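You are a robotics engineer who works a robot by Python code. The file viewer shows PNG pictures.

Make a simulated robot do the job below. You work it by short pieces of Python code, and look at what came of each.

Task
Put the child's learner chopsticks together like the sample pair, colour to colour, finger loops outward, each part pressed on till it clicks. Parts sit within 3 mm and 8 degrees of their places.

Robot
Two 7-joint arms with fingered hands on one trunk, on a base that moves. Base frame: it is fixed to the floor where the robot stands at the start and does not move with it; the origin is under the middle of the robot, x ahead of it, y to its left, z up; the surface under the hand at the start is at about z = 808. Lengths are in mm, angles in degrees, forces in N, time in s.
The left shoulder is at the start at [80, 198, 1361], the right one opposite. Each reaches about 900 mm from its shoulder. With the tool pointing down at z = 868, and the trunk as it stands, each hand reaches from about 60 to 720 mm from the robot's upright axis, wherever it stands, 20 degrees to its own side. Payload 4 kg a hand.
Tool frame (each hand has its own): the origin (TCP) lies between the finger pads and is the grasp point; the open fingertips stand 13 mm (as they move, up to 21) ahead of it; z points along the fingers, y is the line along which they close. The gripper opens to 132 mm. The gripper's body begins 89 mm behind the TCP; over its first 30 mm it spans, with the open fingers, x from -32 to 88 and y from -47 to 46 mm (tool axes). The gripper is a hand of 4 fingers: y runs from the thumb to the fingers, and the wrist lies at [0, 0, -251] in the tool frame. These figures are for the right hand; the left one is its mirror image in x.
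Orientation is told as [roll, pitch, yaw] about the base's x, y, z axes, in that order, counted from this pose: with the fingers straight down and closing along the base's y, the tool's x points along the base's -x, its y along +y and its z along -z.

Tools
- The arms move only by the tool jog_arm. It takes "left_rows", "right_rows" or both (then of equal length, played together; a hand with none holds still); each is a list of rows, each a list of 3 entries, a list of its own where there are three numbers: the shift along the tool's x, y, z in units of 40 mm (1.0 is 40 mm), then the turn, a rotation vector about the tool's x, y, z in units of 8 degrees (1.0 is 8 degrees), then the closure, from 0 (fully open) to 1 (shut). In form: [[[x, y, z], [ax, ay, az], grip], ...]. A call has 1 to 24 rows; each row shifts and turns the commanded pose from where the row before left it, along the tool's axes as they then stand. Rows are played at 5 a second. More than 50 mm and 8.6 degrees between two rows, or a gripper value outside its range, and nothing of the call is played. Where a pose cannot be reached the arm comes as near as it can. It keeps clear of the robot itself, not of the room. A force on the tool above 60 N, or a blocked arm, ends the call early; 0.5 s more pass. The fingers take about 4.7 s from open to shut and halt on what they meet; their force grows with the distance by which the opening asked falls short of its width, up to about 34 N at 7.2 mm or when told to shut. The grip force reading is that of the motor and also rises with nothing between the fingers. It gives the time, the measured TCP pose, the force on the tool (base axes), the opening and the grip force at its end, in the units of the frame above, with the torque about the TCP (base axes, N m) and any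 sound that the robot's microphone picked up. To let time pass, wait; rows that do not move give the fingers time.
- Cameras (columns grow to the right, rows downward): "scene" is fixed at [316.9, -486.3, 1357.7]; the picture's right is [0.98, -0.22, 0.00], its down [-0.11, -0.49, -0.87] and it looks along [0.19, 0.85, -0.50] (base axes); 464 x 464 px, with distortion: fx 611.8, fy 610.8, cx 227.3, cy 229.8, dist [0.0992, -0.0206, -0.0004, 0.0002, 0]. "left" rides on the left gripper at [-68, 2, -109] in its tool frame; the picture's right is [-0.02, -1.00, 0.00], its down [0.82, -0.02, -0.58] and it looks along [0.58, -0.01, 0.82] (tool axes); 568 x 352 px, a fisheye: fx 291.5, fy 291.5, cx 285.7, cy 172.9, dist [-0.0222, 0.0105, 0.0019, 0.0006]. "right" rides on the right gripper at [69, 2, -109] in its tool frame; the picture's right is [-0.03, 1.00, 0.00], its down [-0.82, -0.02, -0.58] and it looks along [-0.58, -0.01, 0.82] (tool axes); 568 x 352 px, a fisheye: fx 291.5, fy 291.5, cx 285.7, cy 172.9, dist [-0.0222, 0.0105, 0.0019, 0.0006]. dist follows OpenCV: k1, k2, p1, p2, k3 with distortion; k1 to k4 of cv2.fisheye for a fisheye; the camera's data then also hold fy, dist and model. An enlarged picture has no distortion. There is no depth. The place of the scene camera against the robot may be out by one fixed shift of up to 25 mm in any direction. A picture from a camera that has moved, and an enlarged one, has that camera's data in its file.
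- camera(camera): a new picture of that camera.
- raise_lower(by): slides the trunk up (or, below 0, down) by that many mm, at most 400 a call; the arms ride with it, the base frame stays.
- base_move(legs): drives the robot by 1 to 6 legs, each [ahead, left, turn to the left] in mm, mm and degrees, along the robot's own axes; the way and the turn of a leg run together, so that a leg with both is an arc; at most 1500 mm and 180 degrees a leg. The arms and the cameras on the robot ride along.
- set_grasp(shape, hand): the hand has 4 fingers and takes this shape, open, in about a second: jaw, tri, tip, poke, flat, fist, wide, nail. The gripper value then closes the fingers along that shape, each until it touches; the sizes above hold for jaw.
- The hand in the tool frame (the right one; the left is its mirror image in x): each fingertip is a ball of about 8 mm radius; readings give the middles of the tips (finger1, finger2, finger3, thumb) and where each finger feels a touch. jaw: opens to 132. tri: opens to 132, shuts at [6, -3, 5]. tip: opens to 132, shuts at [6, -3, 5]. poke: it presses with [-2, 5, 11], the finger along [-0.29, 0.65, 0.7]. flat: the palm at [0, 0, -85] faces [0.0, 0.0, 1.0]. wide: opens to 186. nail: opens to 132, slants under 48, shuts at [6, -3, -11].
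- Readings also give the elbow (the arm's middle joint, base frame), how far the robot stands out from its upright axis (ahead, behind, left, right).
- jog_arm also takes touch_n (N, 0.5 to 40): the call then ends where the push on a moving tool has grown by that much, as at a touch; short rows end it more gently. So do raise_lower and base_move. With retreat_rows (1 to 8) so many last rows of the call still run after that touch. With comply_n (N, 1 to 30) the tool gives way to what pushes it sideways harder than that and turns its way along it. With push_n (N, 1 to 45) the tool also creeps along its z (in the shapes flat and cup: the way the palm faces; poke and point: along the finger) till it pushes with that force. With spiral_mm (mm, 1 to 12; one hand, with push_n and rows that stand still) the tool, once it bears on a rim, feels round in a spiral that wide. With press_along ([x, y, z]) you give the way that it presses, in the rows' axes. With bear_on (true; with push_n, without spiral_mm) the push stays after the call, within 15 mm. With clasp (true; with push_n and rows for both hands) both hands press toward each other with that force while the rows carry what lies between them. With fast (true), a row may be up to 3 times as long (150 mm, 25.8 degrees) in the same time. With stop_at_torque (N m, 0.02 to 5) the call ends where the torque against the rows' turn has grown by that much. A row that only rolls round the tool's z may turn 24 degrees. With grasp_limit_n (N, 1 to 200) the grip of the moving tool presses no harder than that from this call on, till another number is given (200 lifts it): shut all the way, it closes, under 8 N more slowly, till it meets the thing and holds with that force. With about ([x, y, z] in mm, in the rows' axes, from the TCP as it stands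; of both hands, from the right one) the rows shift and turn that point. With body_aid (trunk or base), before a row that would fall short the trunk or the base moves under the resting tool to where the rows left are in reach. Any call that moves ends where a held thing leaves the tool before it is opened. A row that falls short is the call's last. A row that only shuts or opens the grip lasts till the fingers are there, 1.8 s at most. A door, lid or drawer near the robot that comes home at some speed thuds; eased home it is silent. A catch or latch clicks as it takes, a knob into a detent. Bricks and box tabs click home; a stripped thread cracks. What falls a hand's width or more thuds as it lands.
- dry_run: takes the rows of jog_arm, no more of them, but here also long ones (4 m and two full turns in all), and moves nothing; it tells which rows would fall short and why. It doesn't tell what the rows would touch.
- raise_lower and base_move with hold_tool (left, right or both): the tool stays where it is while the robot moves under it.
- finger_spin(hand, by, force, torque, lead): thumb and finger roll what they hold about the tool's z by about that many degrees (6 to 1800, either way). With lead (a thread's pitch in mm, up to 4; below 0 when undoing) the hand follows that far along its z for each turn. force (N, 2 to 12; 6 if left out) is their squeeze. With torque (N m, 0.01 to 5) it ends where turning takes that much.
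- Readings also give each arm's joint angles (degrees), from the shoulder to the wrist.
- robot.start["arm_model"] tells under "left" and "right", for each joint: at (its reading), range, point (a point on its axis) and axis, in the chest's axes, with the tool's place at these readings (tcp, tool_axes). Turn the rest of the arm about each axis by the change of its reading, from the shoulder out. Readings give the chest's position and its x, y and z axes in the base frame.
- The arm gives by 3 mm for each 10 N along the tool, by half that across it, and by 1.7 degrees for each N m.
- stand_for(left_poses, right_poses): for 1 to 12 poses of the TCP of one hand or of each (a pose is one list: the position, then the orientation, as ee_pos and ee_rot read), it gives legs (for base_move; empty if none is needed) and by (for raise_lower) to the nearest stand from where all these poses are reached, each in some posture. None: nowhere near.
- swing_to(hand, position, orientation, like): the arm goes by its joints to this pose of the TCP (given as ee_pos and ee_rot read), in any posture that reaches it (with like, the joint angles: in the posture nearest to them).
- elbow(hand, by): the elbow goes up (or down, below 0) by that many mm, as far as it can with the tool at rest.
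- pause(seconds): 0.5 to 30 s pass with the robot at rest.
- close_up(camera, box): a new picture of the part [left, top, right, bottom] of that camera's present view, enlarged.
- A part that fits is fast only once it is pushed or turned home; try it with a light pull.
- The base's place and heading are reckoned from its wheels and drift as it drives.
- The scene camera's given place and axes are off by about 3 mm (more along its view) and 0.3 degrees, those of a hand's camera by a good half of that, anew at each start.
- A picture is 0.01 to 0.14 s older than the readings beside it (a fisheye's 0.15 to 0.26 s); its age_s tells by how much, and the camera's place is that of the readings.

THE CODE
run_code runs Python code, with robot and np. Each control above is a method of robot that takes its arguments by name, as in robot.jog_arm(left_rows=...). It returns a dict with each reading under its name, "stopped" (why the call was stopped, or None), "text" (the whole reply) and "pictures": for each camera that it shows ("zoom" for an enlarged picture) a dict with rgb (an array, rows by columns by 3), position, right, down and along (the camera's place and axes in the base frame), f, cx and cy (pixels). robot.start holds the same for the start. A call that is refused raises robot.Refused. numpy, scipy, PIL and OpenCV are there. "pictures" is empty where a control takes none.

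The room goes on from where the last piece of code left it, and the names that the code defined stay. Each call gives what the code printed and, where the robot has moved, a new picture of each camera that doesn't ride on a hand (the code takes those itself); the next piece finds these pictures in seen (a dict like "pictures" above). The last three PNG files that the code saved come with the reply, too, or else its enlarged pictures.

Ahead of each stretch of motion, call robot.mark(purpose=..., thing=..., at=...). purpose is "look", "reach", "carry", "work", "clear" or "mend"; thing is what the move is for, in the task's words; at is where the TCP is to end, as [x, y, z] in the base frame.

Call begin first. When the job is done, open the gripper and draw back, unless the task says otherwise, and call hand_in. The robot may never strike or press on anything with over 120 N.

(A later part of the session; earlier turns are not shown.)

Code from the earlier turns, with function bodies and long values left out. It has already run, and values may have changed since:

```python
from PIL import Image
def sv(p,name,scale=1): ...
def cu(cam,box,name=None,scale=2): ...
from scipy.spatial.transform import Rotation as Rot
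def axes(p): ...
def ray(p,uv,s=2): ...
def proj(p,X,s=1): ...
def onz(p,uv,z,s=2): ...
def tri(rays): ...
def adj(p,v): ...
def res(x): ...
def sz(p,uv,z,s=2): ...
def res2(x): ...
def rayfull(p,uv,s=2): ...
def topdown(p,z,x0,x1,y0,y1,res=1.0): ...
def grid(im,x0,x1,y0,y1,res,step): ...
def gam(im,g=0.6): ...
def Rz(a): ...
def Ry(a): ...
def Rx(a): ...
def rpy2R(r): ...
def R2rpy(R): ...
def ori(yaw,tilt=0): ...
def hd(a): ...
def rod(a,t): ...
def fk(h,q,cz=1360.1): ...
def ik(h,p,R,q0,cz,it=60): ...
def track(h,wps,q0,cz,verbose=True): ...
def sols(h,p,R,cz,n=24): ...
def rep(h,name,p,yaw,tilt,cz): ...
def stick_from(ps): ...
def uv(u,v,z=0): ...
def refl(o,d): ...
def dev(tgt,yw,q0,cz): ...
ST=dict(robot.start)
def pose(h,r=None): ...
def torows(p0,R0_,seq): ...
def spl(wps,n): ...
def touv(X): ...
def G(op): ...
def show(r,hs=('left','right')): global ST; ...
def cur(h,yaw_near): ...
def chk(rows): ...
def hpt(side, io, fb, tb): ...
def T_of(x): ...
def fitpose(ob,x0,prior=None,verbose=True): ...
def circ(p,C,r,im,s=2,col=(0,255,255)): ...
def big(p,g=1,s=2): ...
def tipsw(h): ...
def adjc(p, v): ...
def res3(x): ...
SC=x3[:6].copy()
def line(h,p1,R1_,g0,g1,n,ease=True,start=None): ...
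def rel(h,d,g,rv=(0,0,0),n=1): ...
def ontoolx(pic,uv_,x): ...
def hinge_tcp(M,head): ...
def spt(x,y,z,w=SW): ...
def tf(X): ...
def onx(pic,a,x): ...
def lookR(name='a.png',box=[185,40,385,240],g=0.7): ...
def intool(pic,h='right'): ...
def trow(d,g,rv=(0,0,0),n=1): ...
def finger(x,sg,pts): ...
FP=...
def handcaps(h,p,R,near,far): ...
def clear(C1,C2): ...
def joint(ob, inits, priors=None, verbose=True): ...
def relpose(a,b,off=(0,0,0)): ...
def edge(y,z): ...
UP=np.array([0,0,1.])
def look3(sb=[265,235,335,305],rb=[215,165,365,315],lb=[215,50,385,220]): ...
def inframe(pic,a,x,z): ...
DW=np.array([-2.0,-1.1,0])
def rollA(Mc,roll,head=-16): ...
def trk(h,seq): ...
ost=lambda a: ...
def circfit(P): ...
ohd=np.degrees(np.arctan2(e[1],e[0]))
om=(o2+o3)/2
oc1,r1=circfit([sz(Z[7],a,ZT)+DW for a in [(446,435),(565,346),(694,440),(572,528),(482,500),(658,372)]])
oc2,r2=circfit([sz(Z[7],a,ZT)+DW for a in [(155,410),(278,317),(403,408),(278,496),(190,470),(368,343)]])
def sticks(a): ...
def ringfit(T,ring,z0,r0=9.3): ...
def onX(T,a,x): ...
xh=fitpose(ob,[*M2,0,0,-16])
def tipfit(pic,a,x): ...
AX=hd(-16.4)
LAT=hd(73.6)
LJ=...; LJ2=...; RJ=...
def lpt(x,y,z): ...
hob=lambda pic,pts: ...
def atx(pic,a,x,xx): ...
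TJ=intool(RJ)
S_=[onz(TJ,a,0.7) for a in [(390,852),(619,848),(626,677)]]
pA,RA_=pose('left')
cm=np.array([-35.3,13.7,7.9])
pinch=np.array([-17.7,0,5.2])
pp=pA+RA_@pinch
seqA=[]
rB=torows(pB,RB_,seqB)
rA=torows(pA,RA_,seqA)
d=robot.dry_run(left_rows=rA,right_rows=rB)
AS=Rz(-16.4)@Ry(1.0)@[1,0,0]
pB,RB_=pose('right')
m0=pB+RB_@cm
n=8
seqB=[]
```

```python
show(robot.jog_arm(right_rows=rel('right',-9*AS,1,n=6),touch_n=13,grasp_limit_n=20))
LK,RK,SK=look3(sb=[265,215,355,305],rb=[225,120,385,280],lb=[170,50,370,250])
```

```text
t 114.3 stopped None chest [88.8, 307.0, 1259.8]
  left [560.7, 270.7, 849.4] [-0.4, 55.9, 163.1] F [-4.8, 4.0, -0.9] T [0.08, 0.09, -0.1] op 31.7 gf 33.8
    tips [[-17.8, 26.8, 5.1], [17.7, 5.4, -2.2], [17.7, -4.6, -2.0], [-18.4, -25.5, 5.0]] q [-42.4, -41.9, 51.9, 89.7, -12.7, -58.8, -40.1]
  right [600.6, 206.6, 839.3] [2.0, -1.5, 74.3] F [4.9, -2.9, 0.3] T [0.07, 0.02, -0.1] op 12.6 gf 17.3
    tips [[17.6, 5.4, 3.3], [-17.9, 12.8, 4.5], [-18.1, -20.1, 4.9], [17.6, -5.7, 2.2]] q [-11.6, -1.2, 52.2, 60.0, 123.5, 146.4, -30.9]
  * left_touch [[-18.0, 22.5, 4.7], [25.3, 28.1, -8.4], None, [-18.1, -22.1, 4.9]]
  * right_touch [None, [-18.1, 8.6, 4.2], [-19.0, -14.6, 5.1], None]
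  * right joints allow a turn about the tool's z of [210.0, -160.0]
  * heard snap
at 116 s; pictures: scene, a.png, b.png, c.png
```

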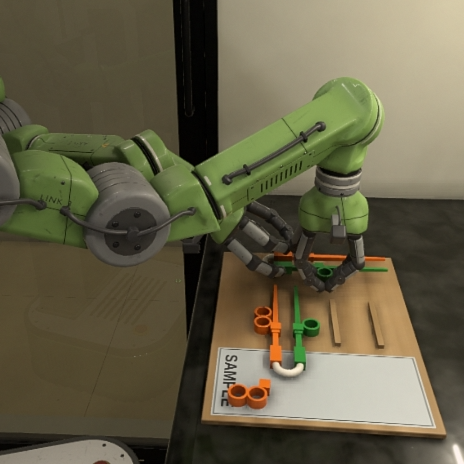

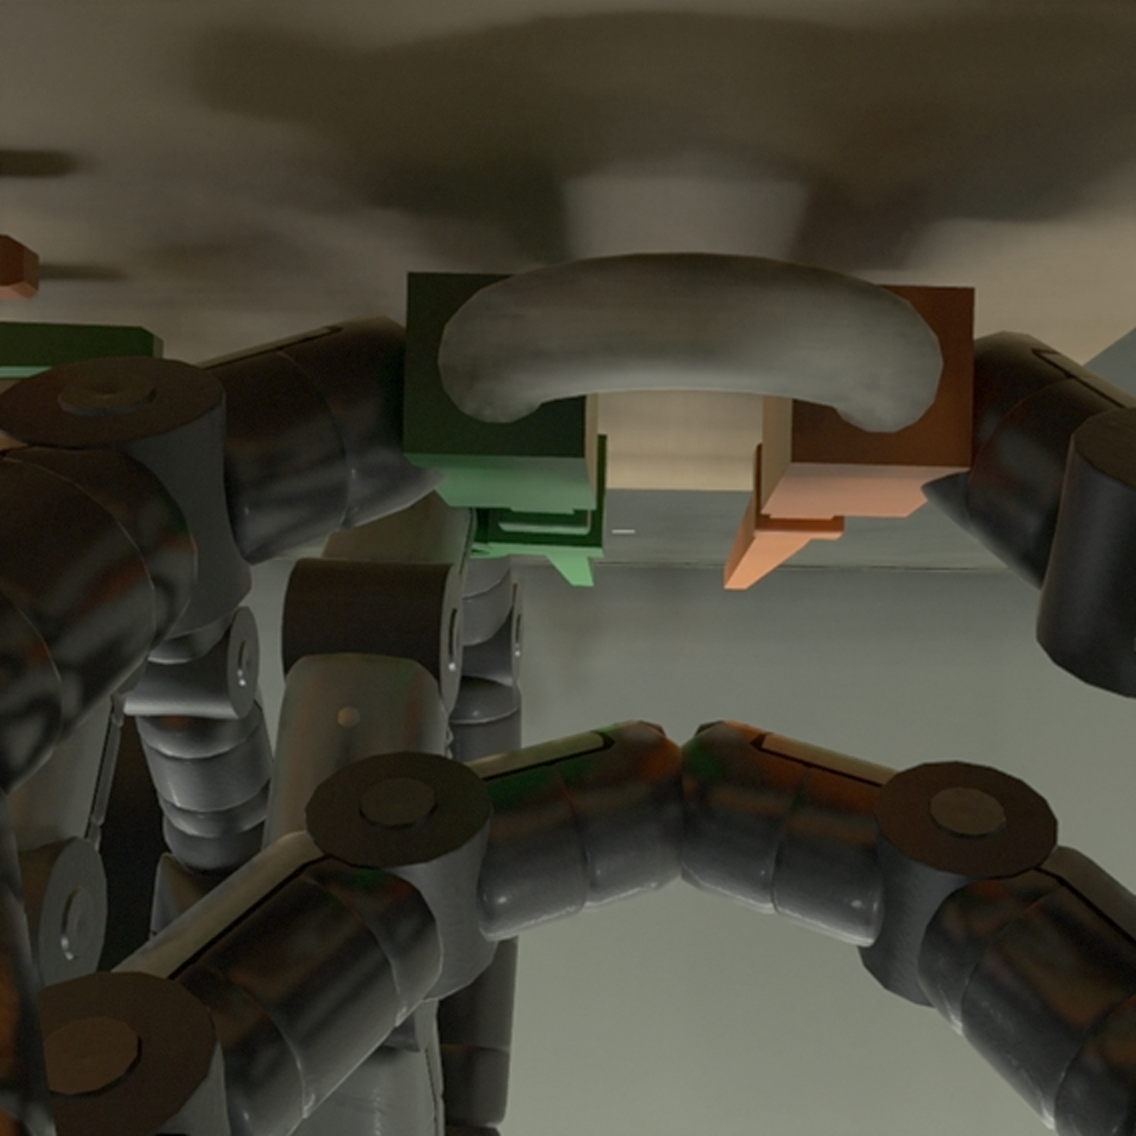

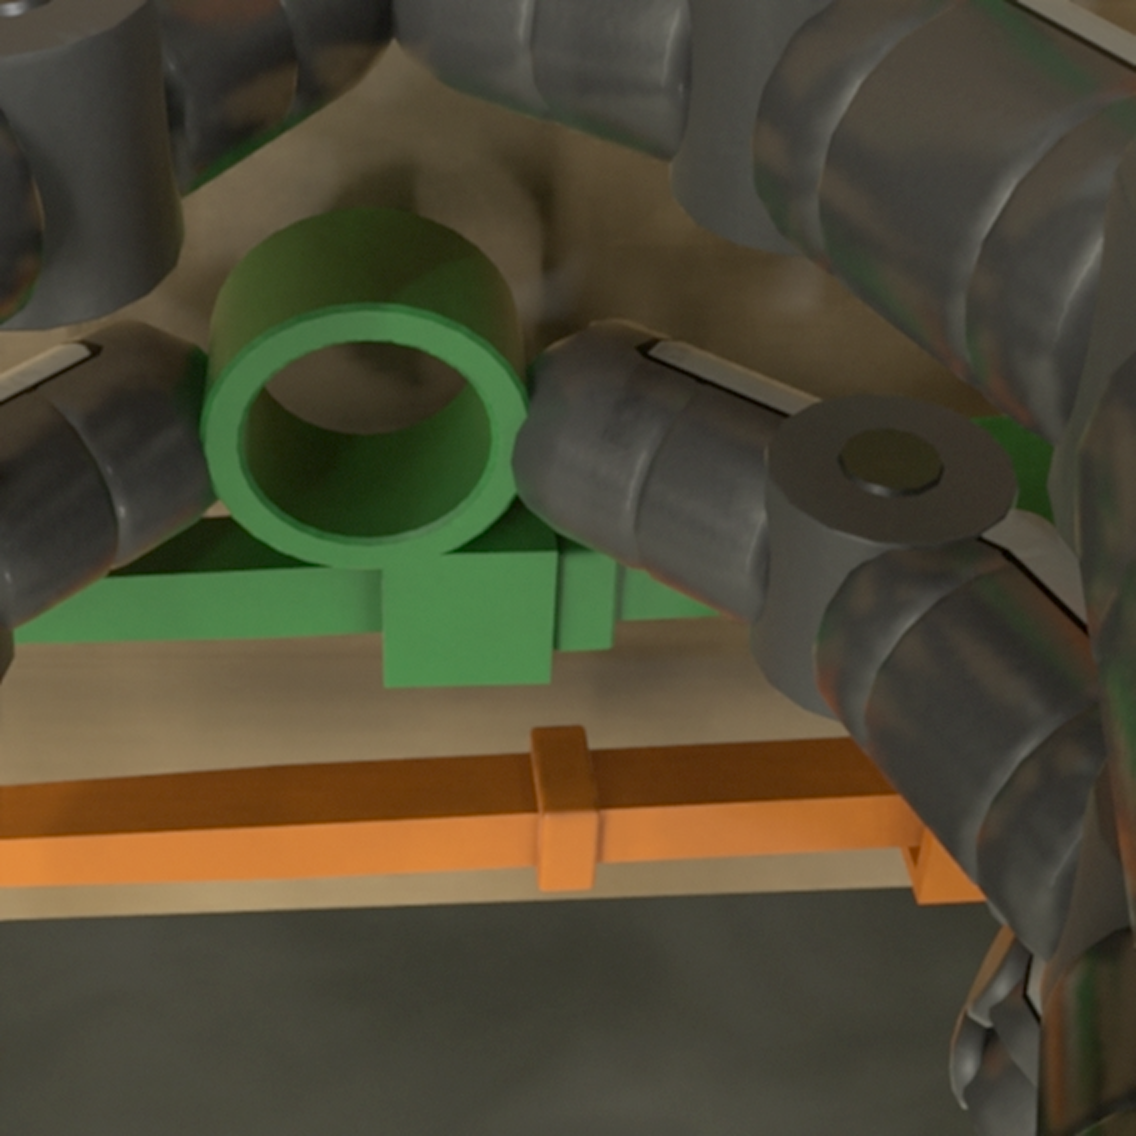

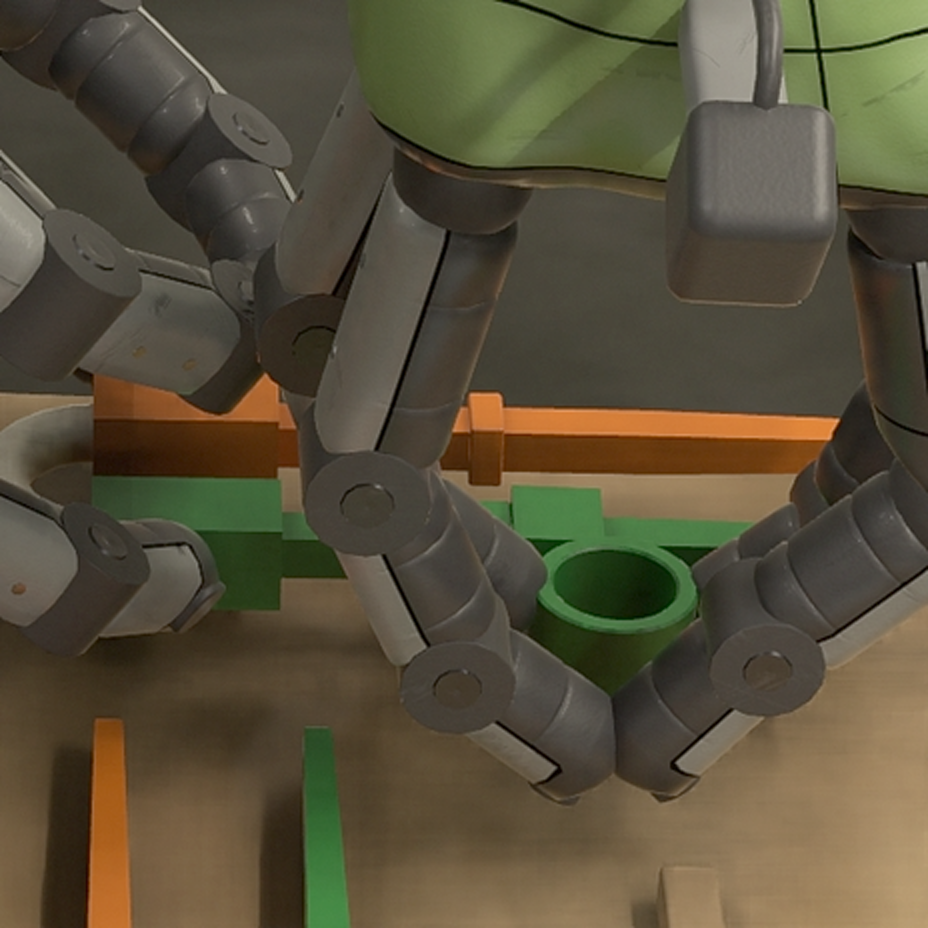

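```python
show(ST)
robot.mark(purpose='work',thing='green finger loop (light pull to check)',at=[float(v) for v in pose('right')[0]+11.5*AS])
rows=rel('right',11.5*AS,1.0,n=4)+rel('right',[0,0,0],1.0,n=2)
show(robot.jog_arm(right_rows=rows))
print(ST['left_touch'],ST['right_touch'])
L,R_,S=look3()
```

```text
t 114.3 stopped None chest [88.8, 307.0, 1259.8]
  left [560.7, 270.7, 849.4] [-0.4, 55.9, 163.1] F [-4.8, 4.0, -0.9] T [0.08, 0.09, -0.1] op 31.7 gf 33.8
    tips [[-17.8, 26.8, 5.1], [17.7, 5.4, -2.2], [17.7, -4.6, -2.0], [-18.4, -25.5, 5.0]] q [-42.4, -41.9, 51.9, 89.7, -12.7, -58.8, -40.1]
  right [600.6, 206.6, 839.3] [2.0, -1.5, 74.3] F [4.9, -2.9, 0.3] T [0.07, 0.02, -0.1] op 12.6 gf 17.3
    tips [[17.6, 5.4, 3.3], [-17.9, 12.8, 4.5], [-18.1, -20.1, 4.9], [17.6, -5.7, 2.2]] q [-11.6, -1.2, 52.2, 60.0, 123.5, 146.4, -30.9]
  * left_touch [[-18.0, 22.5, 4.7], [25.3, 28.1, -8.4], None, [-18.1, -22.1, 4.9]]
  * right_touch [None, [-18.1, 8.6, 4.2], [-19.0, -14.6, 5.1], None]
  * right joints allow a turn about the tool's z of [210.0, -160.0]
  * heard snap
t 117.4 stopped None chest [88.8, 307.0, 1259.8]
  left [563.6, 269.2, 852.7] [-0.1, 56.3, 163.7] F [1.5, -0.5, -2.0] T [0.02, 0.02, 0.07] op 31.2 gf 33.5
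    tips [[-17.8, 26.8, 5.1], [17.7, 5.4, -2.2], [18.0, -4.9, -0.9], [-19.1, -26.3, 5.1]] q [-42.4, -41.3, 51.9, 89.3, -13.0, -58.8, -39.6]
  right [608.6, 204.9, 838.2] [2.0, -1.5, 74.5] F [-1.4, 1.3, 0.9] T [0.04, 0.05, 0.03] op 12.7 gf 3.6
    tips [[17.6, 6.9, 4.1], [-17.7, 18.8, 4.9], [-17.6, -15.1, 3.8], [18.1, -7.5, 3.4]] q [-11.2, 1.3, 50.5, 58.6, 124.4, 145.3, -30.7]
  * left_mean force [2.19, -1.41, -0.99]
  * left_touch [[-17.8, 21.6, 5.0], None, None, [-19.0, -22.3, 5.1]]
  * right_mean force [-1.96, 1.16, 0.53]
  * right_touch [None, [-17.4, 13.1, 4.8], [-18.5, -9.4, 5.0], None]
  * right joints allow a turn about the tool's z of [210.0, -160.0]
[[-17.8, 21.6, 5.0], None, None, [-19.0, -22.3, 5.1]] [None, [-17.4, 13.1, 4.8], [-18.5, -9.4, 5.0], None]
at 119 s; pictures: scene, a.png, b.png, c.png
```

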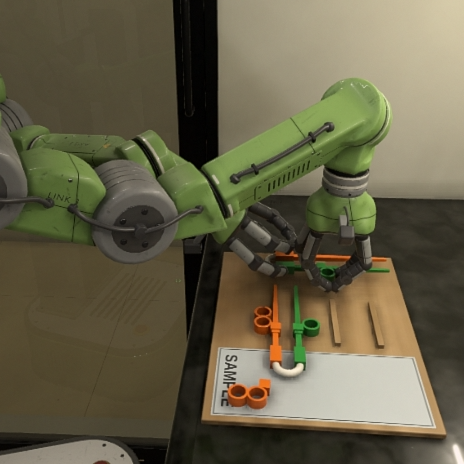

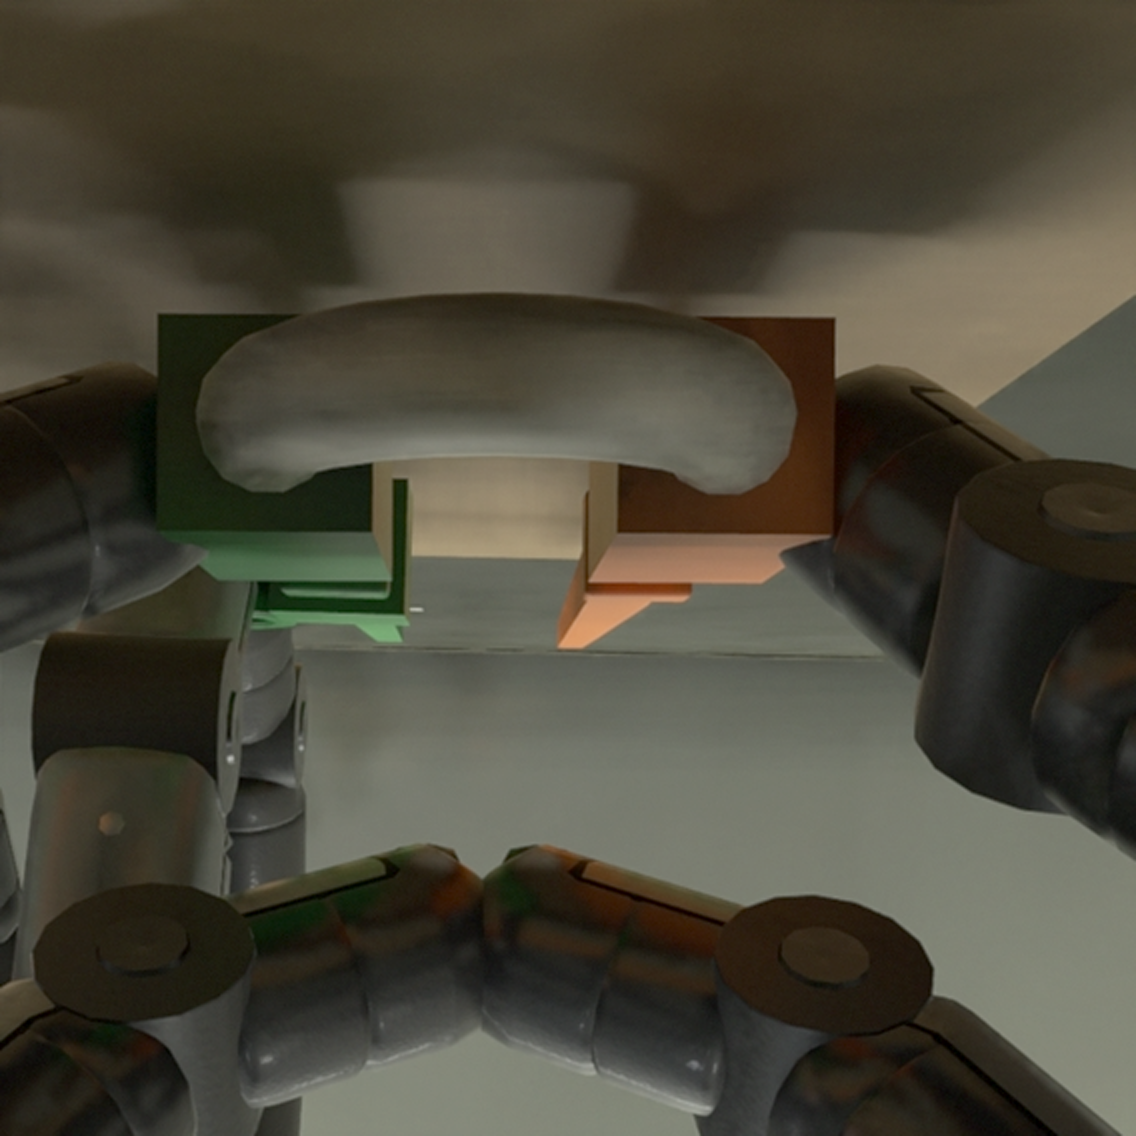

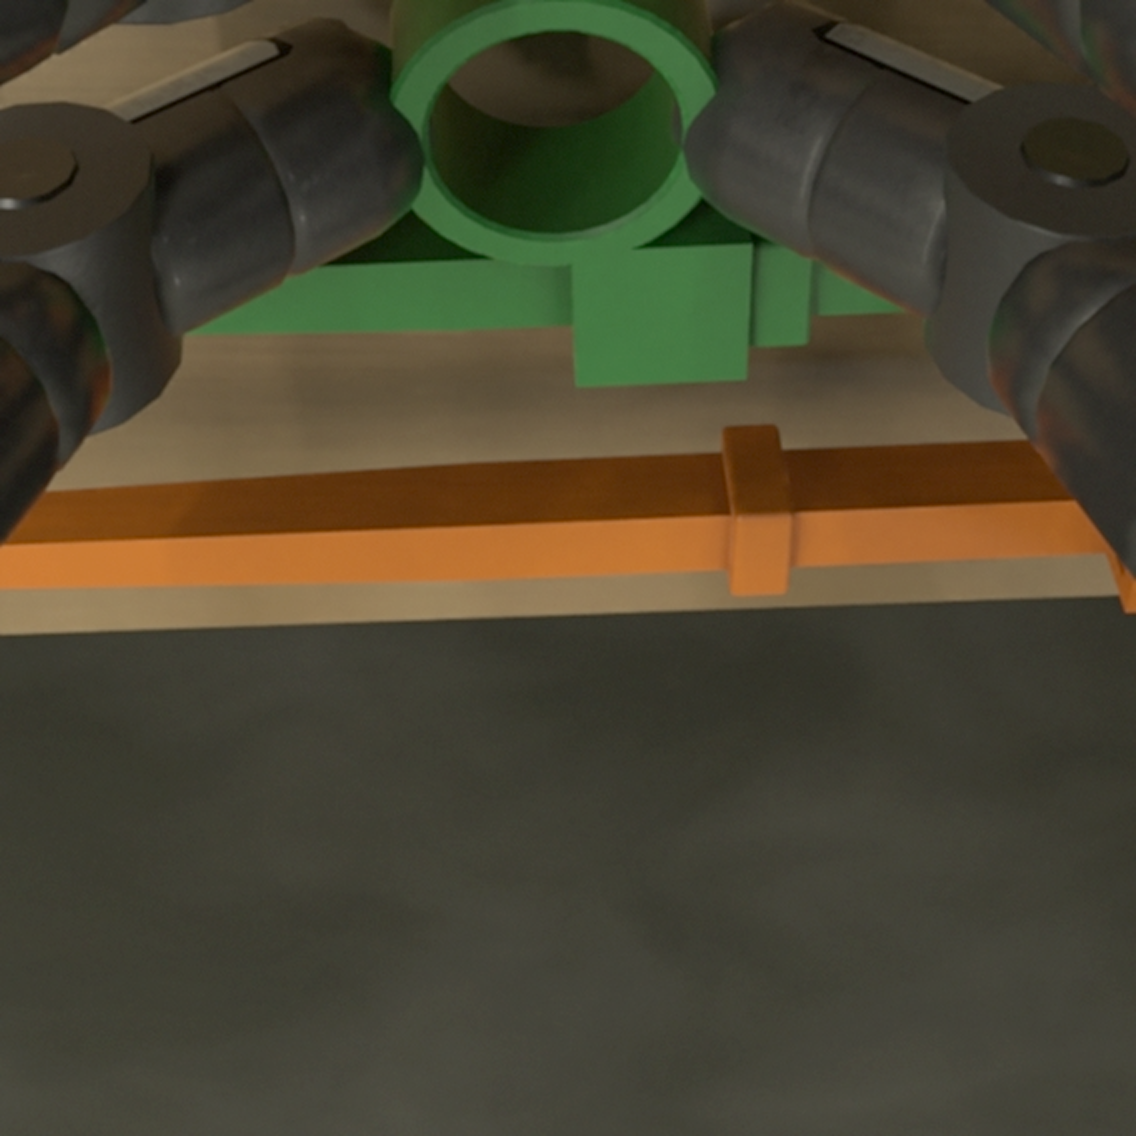

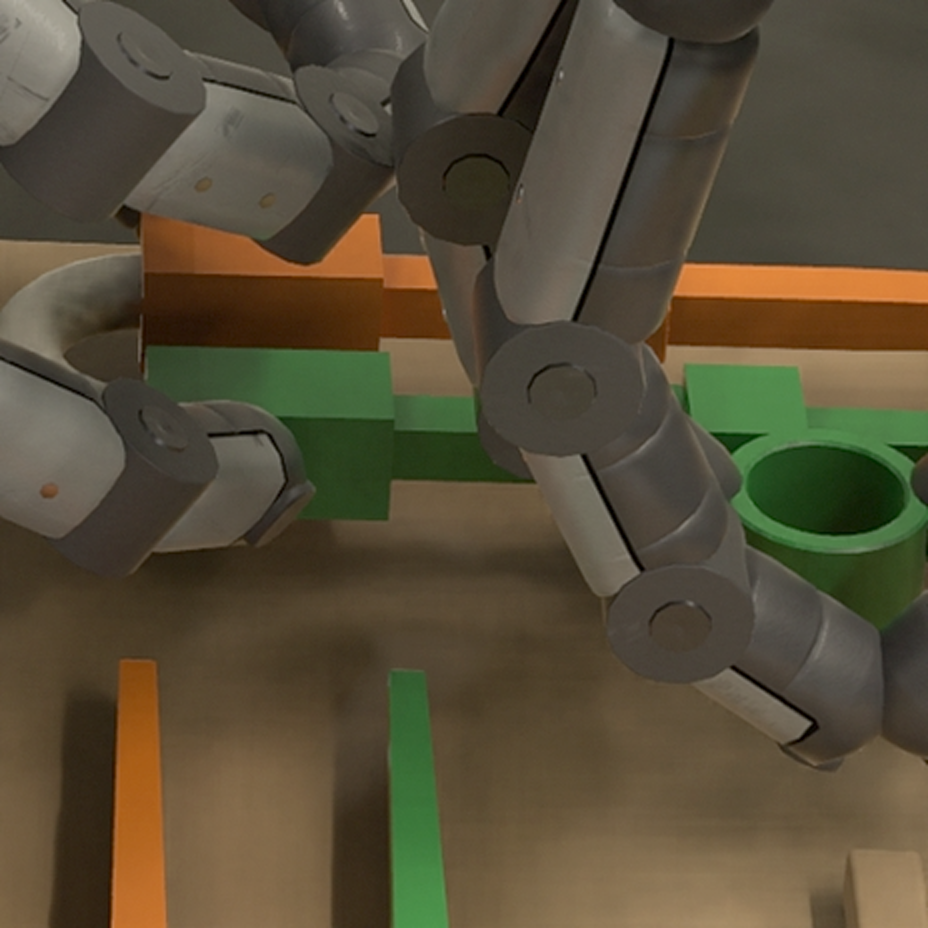

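```python
print(FP)
pA,RA=pose('left'); pB,RB=pose('right')
CA=handcaps('left',pA,RA,'hinge','shut')
for k in FP: print(k, clear(CA,handcaps('right',pB,RB,k,k)))
print(touv(pB), touv(om), touv(oc1), touv(oc2))
S=cu('scene',[215,360,285,430]); Image.fromarray(big(S,0.8)).save('c.png')
print(DW, SC)
```

```text
{'shut': [(5.7, -1.4), (24.6, -12.8), (40.4, -40.5), (32, -88)], 'hinge': [(27.3, 5), (37, -16), (46, -47), (32, -88)], 'nail': [(10, -11), (32, -17), (52, -45), (32, -88)], 'jaw24': [(20, 5), (32, -14), (46, -44), (32, -88)], 'jaw7': [(10, 4), (25, -13), (45, -42), (32, -88)], 'open': [(74, 7), (68, -16), (56, -46), (32, -88)]}
shut (4.3, 7, 8)
hinge (2.4, 7, 8)
nail (-2.9, 7, 8)
jaw24 (0.8, 7, 8)
jaw7 (0.8, 7, 8)
open (-15.4, 0, 6)
[160.93 264.5  838.2 ] [ 74.96  48.97 830.2 ] [ 59.68  33.16 830.2 ] [ 37.94  34.89 830.2 ]
[-2.  -1.1  0. ] [-14.64  -3.   -14.12   0.06  -0.17  -0.03]
at 121 s; pictures: c.png
```

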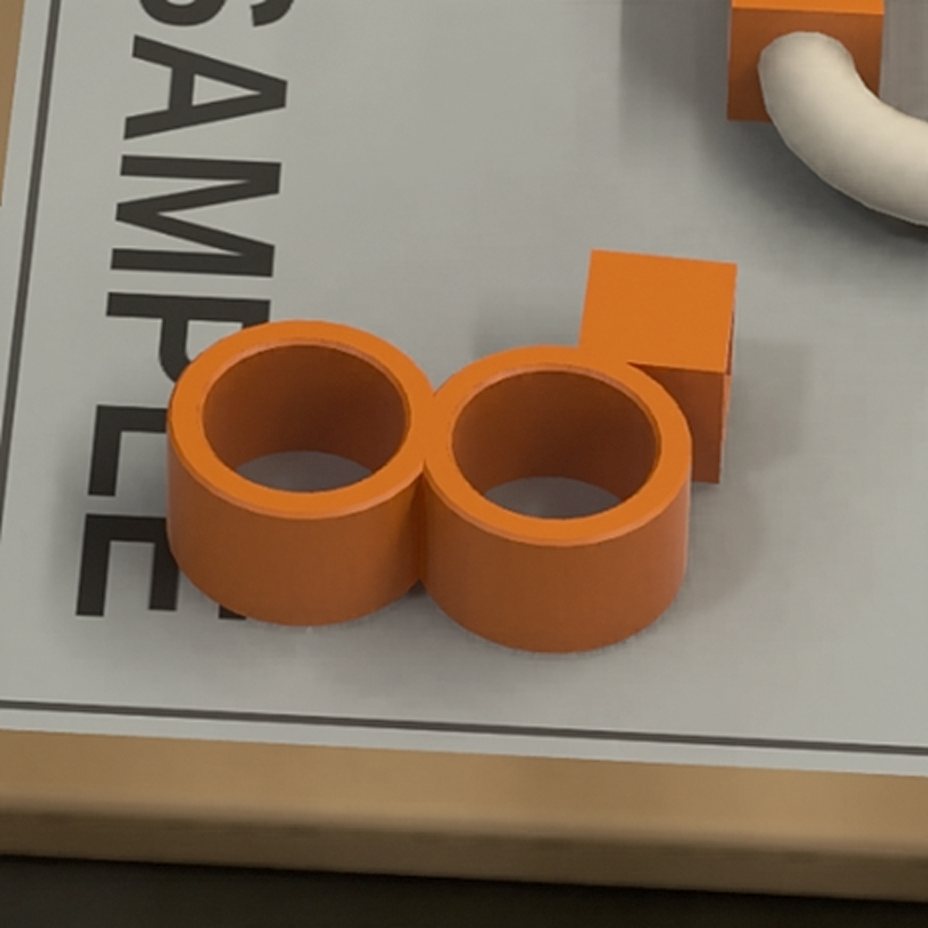

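```python
c0=cur('right',74)
print(c0)
oy=ohd-270
Rp=ori(oy); omid=(oc1+oc2)/2
Tp=omid-18*Rp[:,0]; print(Tp,touv(Tp))
pB,RB=pose('right')
w1=[[*pB,c0[3],c0[4],G(30)],[*(pB-5*LAT+7*UP),c0[3],c0[4],G(30)],[*(pB-14*LAT+18*UP+2*AX),c0[3],c0[4],G(30)],[*(pB-35*LAT+35*UP+2*AX),c0[3]-8,c0[4],G(32)]]
s1=[(pB,RB,G(30))]+[(p,Rz(np.degrees(0))@R@ori(c0[3],c0[4]).T@RB if False else R,g) for p,R,g in spl(w1,5)]
# keep present roll during the lift
s1=[(pB,RB,G(30))]+[(p,(R@ori(c0[3],c0[4]).T)@RB,g) for p,R,g in spl(w1,5)]
for p,R,g in s1: print(p.round(1),clear(CA,handcaps('right',p,R,'jaw24','jaw24')),clear(CA,handcaps('right',p,R,'hinge','hinge')))
e=s1[-1][0]
w2=[[*e,c0[3]-8,c0[4],G(32)],[*uv(130,150,885),c0[3]-75,0,G(45)],[*uv(70,50,880),oy+35,0,G(56)],[Tp[0],Tp[1],862,oy+3,0,G(56)],[Tp[0],Tp[1],854,oy,0,G(56)]]
s2=spl(w2,24)
r1=torows(pB,RB,s1); r2=torows(s1[-1][0],s1[-1][1],s2); chk(r1); chk(r2)
print(min(clear(CA,handcaps('right',p,R,'hinge','hinge'))[0] for p,R,g in s2))
print(robot.dry_run(right_rows=torows(pB,RB,[s1[-1]]+s2[1::2]))['text'])
```

```text
[np.float64(608.6), np.float64(204.9), np.float64(838.2), np.float64(74.50000000000001), np.float64(1.4999999999999958)]
[430.98  -2.6  830.2 ] [ 47.38  16.08 830.2 ]
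[608.6 204.9 838.2] (0.8, 7, 8) (2.4, 7, 8)
[607.  197.6 848.4] (9.5, 7, 7) (8.5, 7, 7)
[606.4 189.7 857.4] (18.1, 7, 7) (16.1, 7, 7)
[605.1 182.7 864.2] (24.8, 7, 7) (22.2, 7, 7)
[603.2 176.3 869.7] (30.3, 7, 7) (27.5, 7, 7)
[600.6 170.8 873.2] (34.3, 7, 7) (31.4, 7, 7)
n 6 max step 12.7 mm 3.9 deg
n 24 max step 12.7 mm 7.7 deg
34.3
right hand would fall short: row 12 (row 12: the arm would meet the robot's body; short by 4.0 mm and 2.0 degrees; another posture of the arm reaches the last pose; with body_aid the robot looks for a place from which the rows are in reach)
right fingertips at the last pose, as now bent (base frame): [[444.0, 12.0, 850.0], [444.0, -27.0, 848.0], [413.0, -15.0, 849.0], [433.0, 16.0, 851.0]]
at 123 s; pictures: scene
```

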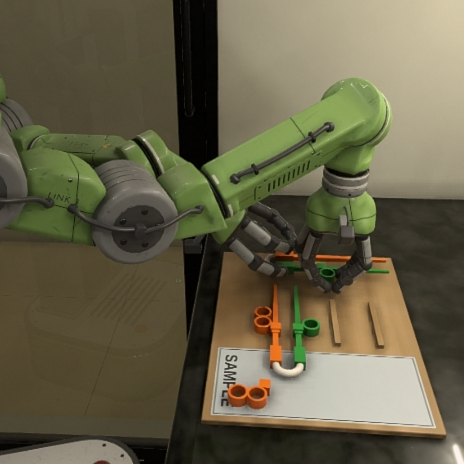

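```python
def dr(wps,ns):
    seq=[]
    for a,b,n in zip(wps[:-1],wps[1:],ns):
        a=np.array(a,float);b=np.array(b,float)
        for i in range(1,n+1):
            v=a+(b-a)*i/n; seq.append((v[:3],ori(v[3],v[4]),v[5]))
    t=robot.dry_run(right_rows=torows(*pose('right'),seq))['text']; print(t.split('\n')[0])
st=[*pB,74.5,0,G(30)]; up_=[*e,70,0,G(30)]
# option 2: far pair, turn while carrying
oy2=ohd-90; Tp2=omid+18*ori(oy2)[:,0]
print('opt2'); dr([st,up_,[Tp2[0],Tp2[1],860,oy2,0,.6],[Tp2[0],Tp2[1],830,oy2,0,.6],[Tp2[0],Tp2[1],870,oy2,0,.6],[*uv(295,366,860),-106.4,0,.6],[*uv(290,366,836),-106.4,0,.6],[*uv(160,366,838),-106.4,0,.6]],[1,3,1,1,12,1,4])
print('opt1'); dr([st,up_,[Tp[0],Tp[1],860,oy,0,.6],[Tp[0],Tp[1],830,oy,0,.6],[Tp[0],Tp[1],870,oy,0,.6],[*uv(295,366,860),73.6,0,.6],[*uv(290,366,836),73.6,0,.6],[*uv(160,366,838),73.6,0,.6]],[1,9,1,1,8,1,3])
for yw,near,far in ((73.6,'hinge','shut'),(-106.4,'shut','hinge')):
    for u in (172,165): print(yw,u,clear(CA,handcaps('right',uv(u,363,838),ori(yw),near,far)))
```

```text
opt2
right hand would fall short: row 6, 19 (row 6: the arm would meet the robot's body; short by 7.0 mm and 0.0 degrees; another posture of the arm reaches the last pose; with body_aid the robot looks for a place from which the rows are in reach)
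opt1
right hand would fall short: row 12 (row 12: the arm would meet the robot's body; short by 7.0 mm and 0.0 degrees; another posture of the arm reaches the last pose; with body_aid the robot looks for a place from which the rows are in reach)
73.6 172 (8.7, 10, 2)
73.6 165 (2.5, 10, 2)
-106.4 172 (8.7, 10, 11)
-106.4 165 (2.5, 10, 11)
at 125 s; pictures: scene
```

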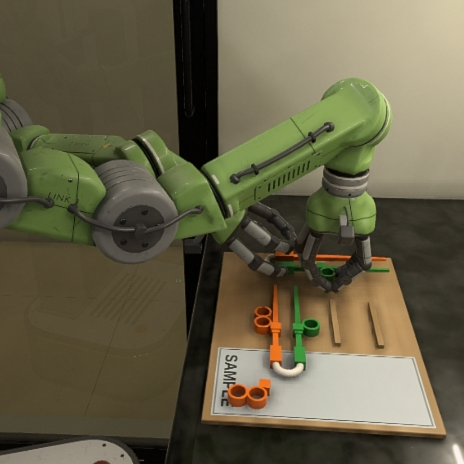

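```python
w2=[[*e,c0[3]-8,c0[4],G(32)],[*uv(135,150,874),c0[3]-75,0,G(45)],[*uv(80,55,862),oy+40,0,G(56)],[Tp[0],Tp[1],853,oy,0,G(56)]]
s2=spl(w2,23)
r2=torows(s1[-1][0],s1[-1][1],s2); chk(r2)
print(robot.dry_run(right_rows=torows(pB,RB,[s1[-1]]+s2))['text'])
```

```text
n 23 max step 12.9 mm 8.0 deg
every row is in reach
right fingertips at the last pose, as now bent (base frame): [[445.0, 12.0, 849.0], [445.0, -27.0, 847.0], [413.0, -15.0, 848.0], [433.0, 16.0, 850.0]]
at 127 s; pictures: scene
```

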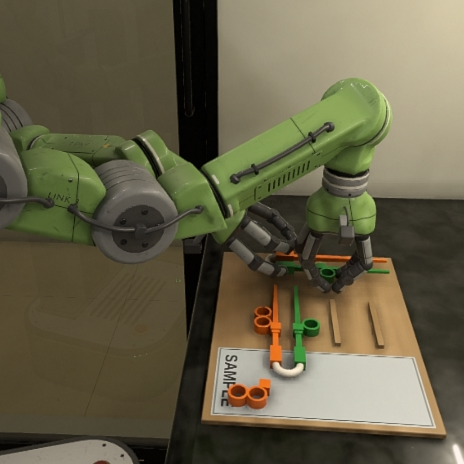

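```python
robot.mark(purpose='clear',thing='green finger loop',at=[float(v) for v in e])
show(robot.jog_arm(right_rows=r1))
if ST['stopped'] is None and np.linalg.norm(ST['left_ft_force'])<4 and all(t is None for t in ST['right_touch'] if 'right_touch' in ST) if 'right_touch' in ST else ST['stopped'] is None:
    robot.mark(purpose='reach',thing='orange finger loops',at=[float(Tp[0]),float(Tp[1]),831.])
    r2=torows(*pose('right'),s2); chk(r2)
    show(robot.jog_arm(right_rows=r2))
L,R_,S=look3(sb=[255,215,395,315],rb=[185,40,385,240])
```

```text
t 129.0 stopped None chest [89.0, 308.4, 1262.3]
  left [562.0, 269.3, 850.6] [-0.2, 56.1, 163.4] F [0.2, -0.5, -0.5] T [0.03, 0.07, 0.04] op 31.4 gf 14.8
    tips [[-18.0, 26.8, 5.1], [18.0, 5.6, -0.6], [18.2, -6.1, -0.3], [-19.5, -28.2, 5.3]] q [-42.4, -40.1, 49.3, 90.9, -12.6, -59.1, -39.9]
  right [602.1, 169.8, 872.5] [1.7, -1.8, 66.8] F [0.0, 0.6, 0.6] T [0.0, 0.01, -0.01] op 32.5 gf 0.0
    tips [[18.3, 23.8, 4.3], [-18.4, 24.0, 5.0], [-18.9, -24.9, 5.3], [18.8, -23.3, 4.9]] q [-6.8, -5.1, 63.2, 55.4, 120.1, 150.8, -31.6]
  * left_touch [[-17.9, 21.3, 5.2], None, None, [-18.5, -23.2, 4.7]]
  * right joints allow a turn about the tool's z of [210.0, -160.0]
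n 23 max step 12.9 mm 8.2 deg
t 134.1 stopped None chest [88.1, 306.8, 1264.8]
  left [561.9, 268.9, 851.0] [-0.2, 56.1, 163.4] F [0.5, -0.3, 0.2] T [0.0, 0.03, 0.02] op 31.4 gf 15.4
    tips [[-18.0, 26.8, 5.1], [18.0, 5.6, -0.6], [18.2, -6.1, -0.3], [-19.5, -28.2, 5.3]] q [-42.3, -38.8, 47.2, 92.1, -12.3, -59.5, -40.1]
  right [428.9, 0.2, 855.0] [0.0, -0.2, -111.0] F [0.6, -0.4, -0.8] T [-0.01, -0.02, 0.0] op 54.9 gf 0.1
    tips [[17.9, 36.5, 5.6], [-17.9, 35.1, 5.3], [-18.4, -34.5, 4.6], [17.5, -34.6, 4.1]] q [22.4, -38.0, 62.4, 93.9, 104.6, 165.0, 102.9]
  * left_touch [[-17.9, 21.1, 4.0], None, None, [-19.2, -22.6, 4.4]]
  * right joints allow a turn about the tool's z of [60.0, 0.0]
at 134 s; pictures: scene, a.png, b.png, c.png
```

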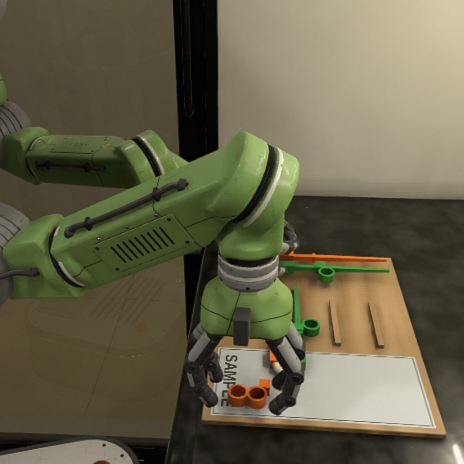

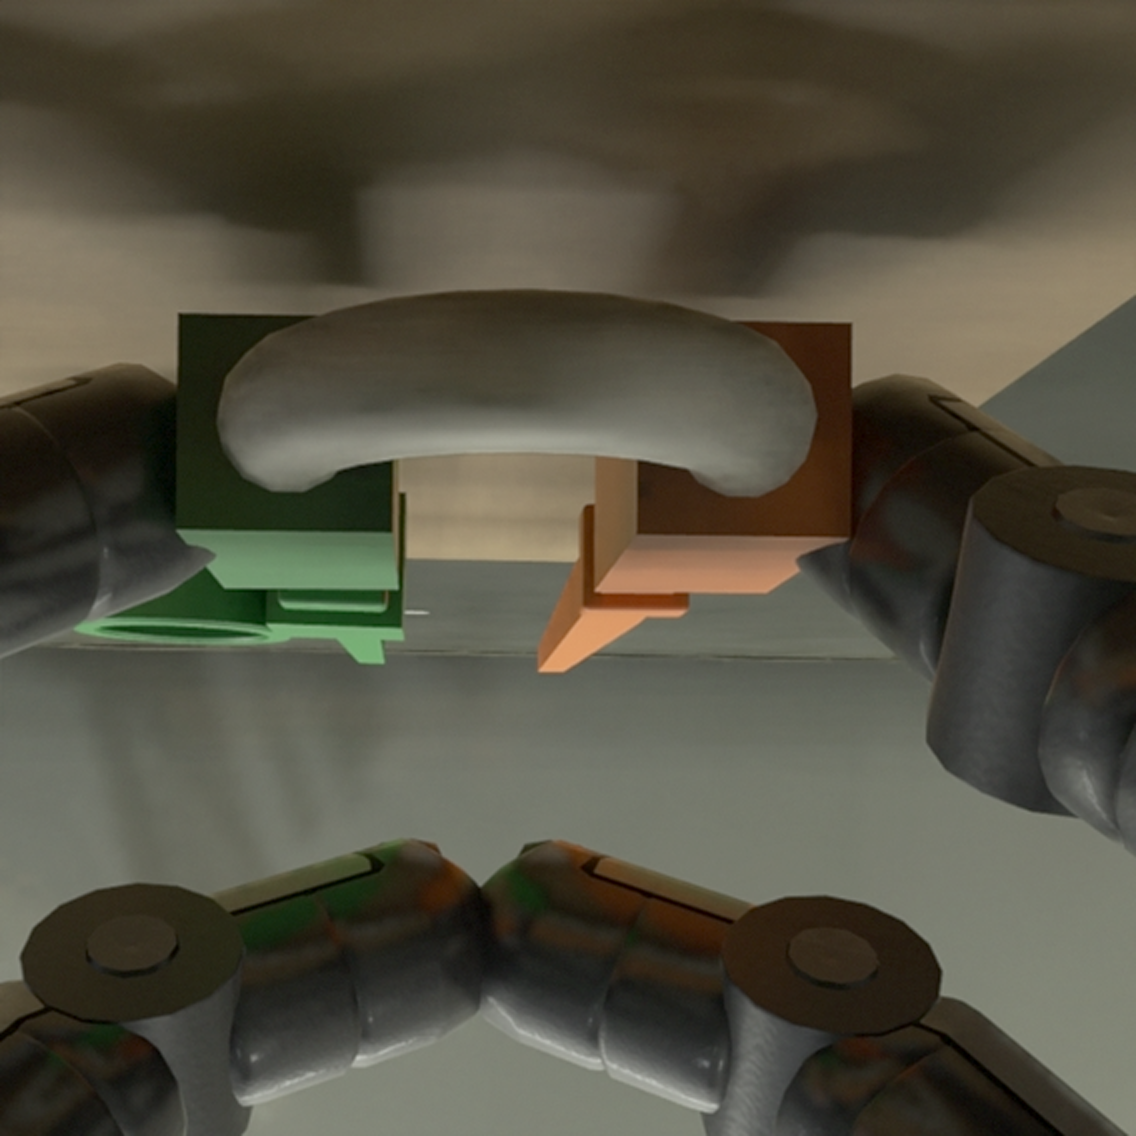

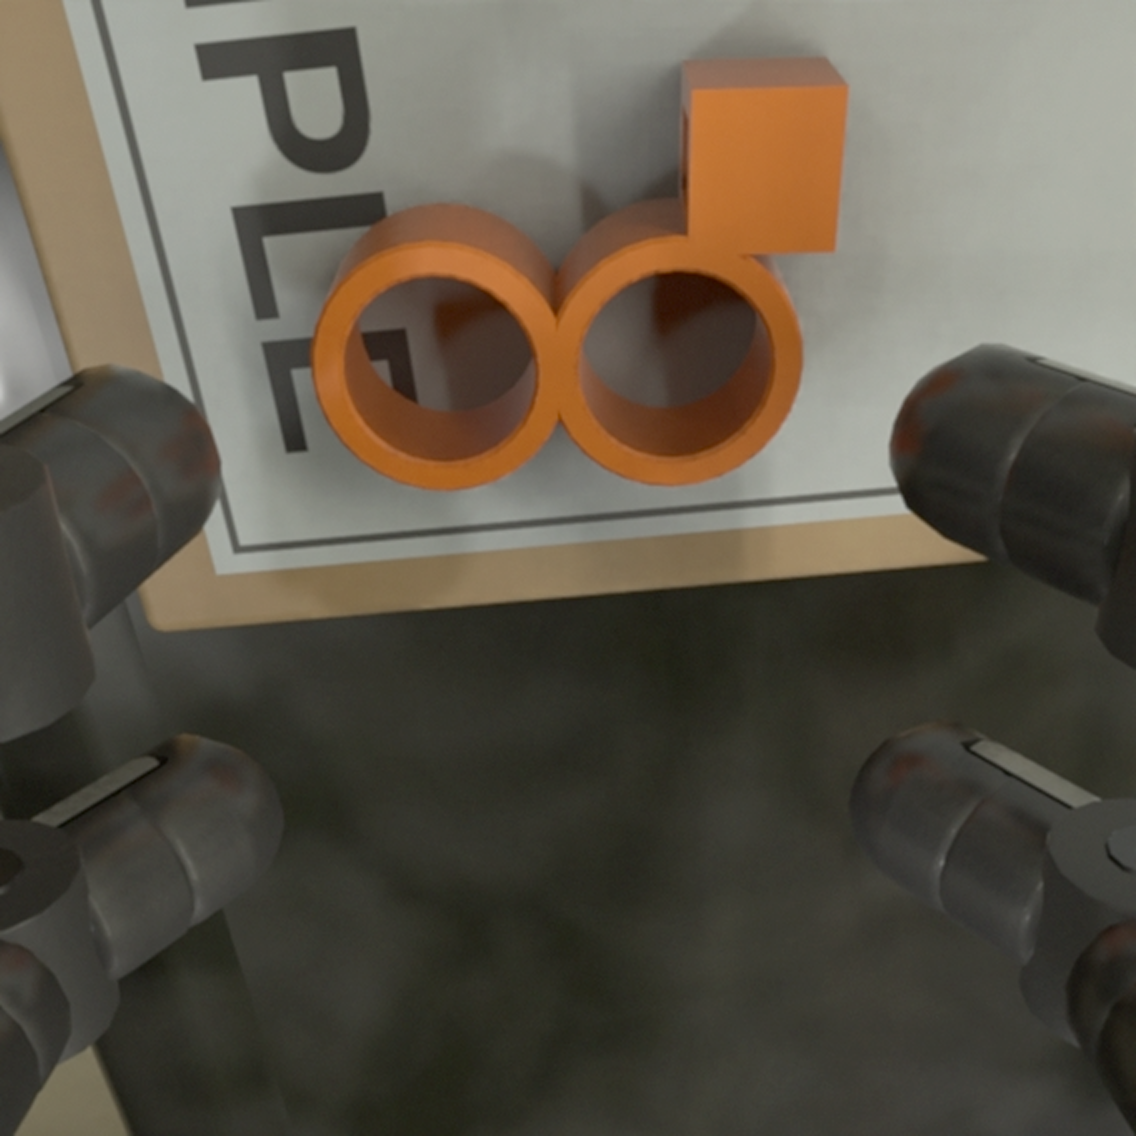

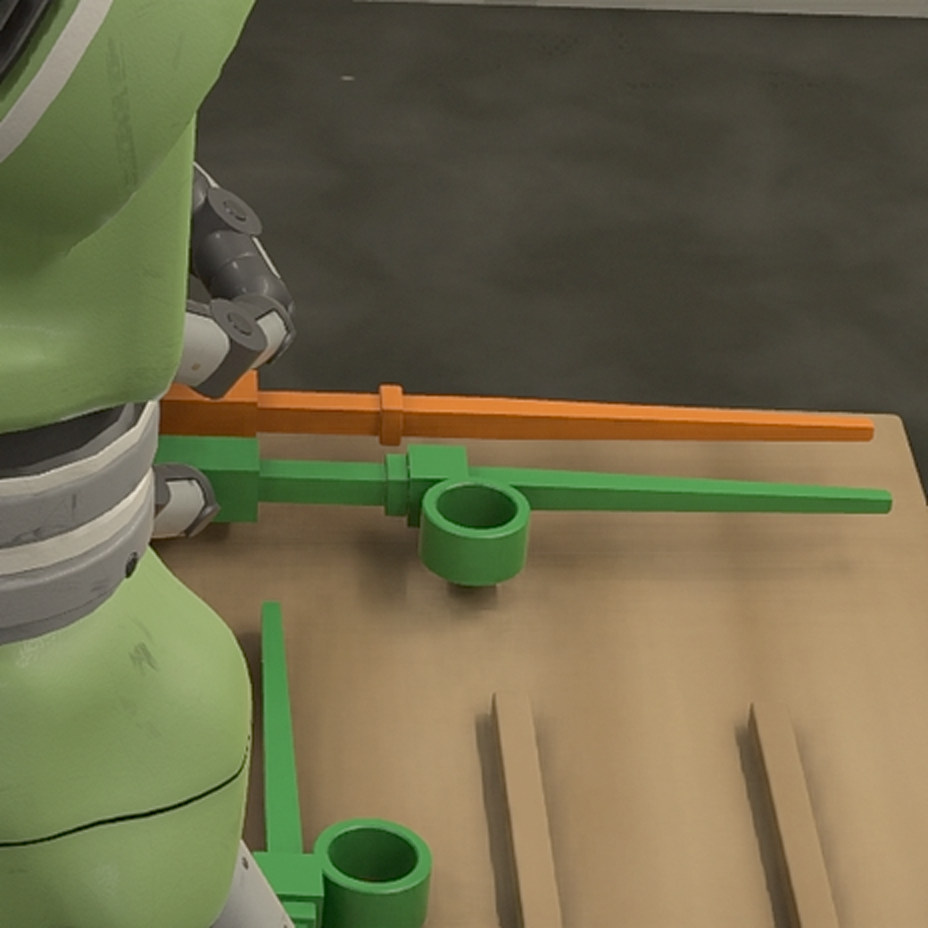

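```python
Q=intool(R_)
for z in (22,24,26):
    a=onz(Q,(441,369),z); b=onz(Q,(677,364),z)
    cs=[onz(Q,p_,z) for p_ in [(692,88),(848,85),(835,250),(688,253)]]
    ex=[onz(Q,p_,z) for p_ in [(314,365),(803,358)]]
    ta=[onz(Q,p_,z) for p_ in [(437,276),(446,461),(680,272),(675,457)]]
    print(z,'c',((ta[0]+ta[1])/2).round(2),((ta[2]+ta[3])/2).round(2),'len',np.linalg.norm(ex[0]-ex[1]).round(2),'sleeve',np.round(cs,1).tolist())
print([ (j['at'],j['range']) for j in robot.start['arm_model']['right']['joints']] if 'joints' in robot.start['arm_model']['right'] else robot.start['arm_model']['right'])
```

```text
22 c [ 18.68 -10.12  22.  ] [18.49 11.21 22.  ] len 44.1 sleeve [[41.8, 12.0, 22.0], [41.7, 24.7, 22.0], [28.6, 24.6, 22.0], [28.7, 12.0, 22.0]]
24 c [ 17.95 -10.32  24.  ] [17.76 11.35 24.  ] len 44.78 sleeve [[41.4, 12.2, 24.0], [41.3, 25.0, 24.0], [28.0, 25.0, 24.0], [28.1, 12.1, 24.0]]
26 c [ 17.22 -10.52  26.  ] [17.02 11.48 26.  ] len 45.47 sleeve [[41.1, 12.3, 26.0], [41.0, 25.4, 26.0], [27.4, 25.3, 26.0], [27.5, 12.3, 26.0]]
{'at': [-29.86, -60.35, 95.11, 83.28, 105.82, 163.87, 45.69], 'range': [[-107.0, 107.0], [-66.0, 124.0], [-26.0, 95.0], [2.0, 147.0], [-164.0, 164.0], [-164.0, 164.0], [-172.0, 172.0]], 'point': [[78.6, -198.1, 100.2], [78.7, -198.1, 0.1], [-47.8, -270.7, -83.1], [61.0, -208.3, -200.4], [150.4, -156.9, -186.2], [309.1, -65.8, -88.4], [309.2, -65.8, -158.4]], 'axis': [[0.001, 0.0004, -1.0], [0.4979, -0.8672, 0.0001], [0.4979, -0.8672, 0.0001], [0.4979, -0.8672, 0.0001], [0.7649, 0.4393, 0.4711], [0.6055, 0.6198, -0.4993], [0.001, 0.0004, -1.0]], 'slides': [False, False, False, False, False, False, False], 'tcp': [309.4, -65.7, -339.8], 'tool_axes': [[-1.0, 0.0001, -0.001], [0.0001, 1.0, 0.0004], [0.001, 0.0004, -1.0]], 'ax': array([[ 0.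  ,  0.  , -1.  ],
       [ 0.5 , -0.87,  0.  ],
       [ 0.5 , -0.87,  0.  ],
       [ 0.5 , -0.87,  0.  ],
       [ 0.76,  0.44,  0.47],
       [ 0.61,  0.62, -0.5 ],
       [ 0.  ,  0.  , -1.  ]]), 'pt': array([[  78.6, -198.1,  100.2],
       [  78.7, -198.1,    0.1],
       [ -47.8, -270.7,  -83.1],
       [  61. , -208.3, -200.4],
       [ 150.4, -156.9, -186.2],
       [ 309.1,  -65.8,  -88.4],
       [ 309.2,  -65.8, -158.4]])}
at 134 s; pictures: none, as the robot has not moved
```

```python
rows=trow([-0.4,0.3,18],G(56),n=3)+trow([0,0,6.5],G(56),n=2)
show(robot.jog_arm(right_rows=rows,touch_n=2.5),['right'])
R_=lookR('b.png',[185,40,385,240])
S=cu('scene',[195,340,305,450]); Image.fromarray(big(S,0.8)).save('c.png')
```

```text
t 135.6 stopped None chest [88.1, 306.8, 1264.9]
  right [430.5, -1.8, 830.6] [0.0, -0.1, -110.7] F [0.0, 0.5, 0.1] T [-0.03, 0.0, 0.01] op 54.9 gf 0.1
    tips [[17.9, 36.5, 5.6], [-17.9, 35.1, 5.3], [-18.4, -34.5, 4.6], [17.5, -34.6, 4.1]] q [22.5, -32.5, 51.2, 98.5, 108.8, 160.5, 106.9]
  * left_touch [[-19.1, 20.9, 5.2], None, None, [-19.0, -22.8, 5.0]]
  * right joints allow a turn about the tool's z of [60.0, 0.0]
at 136 s; pictures: scene, b.png, c.png
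```

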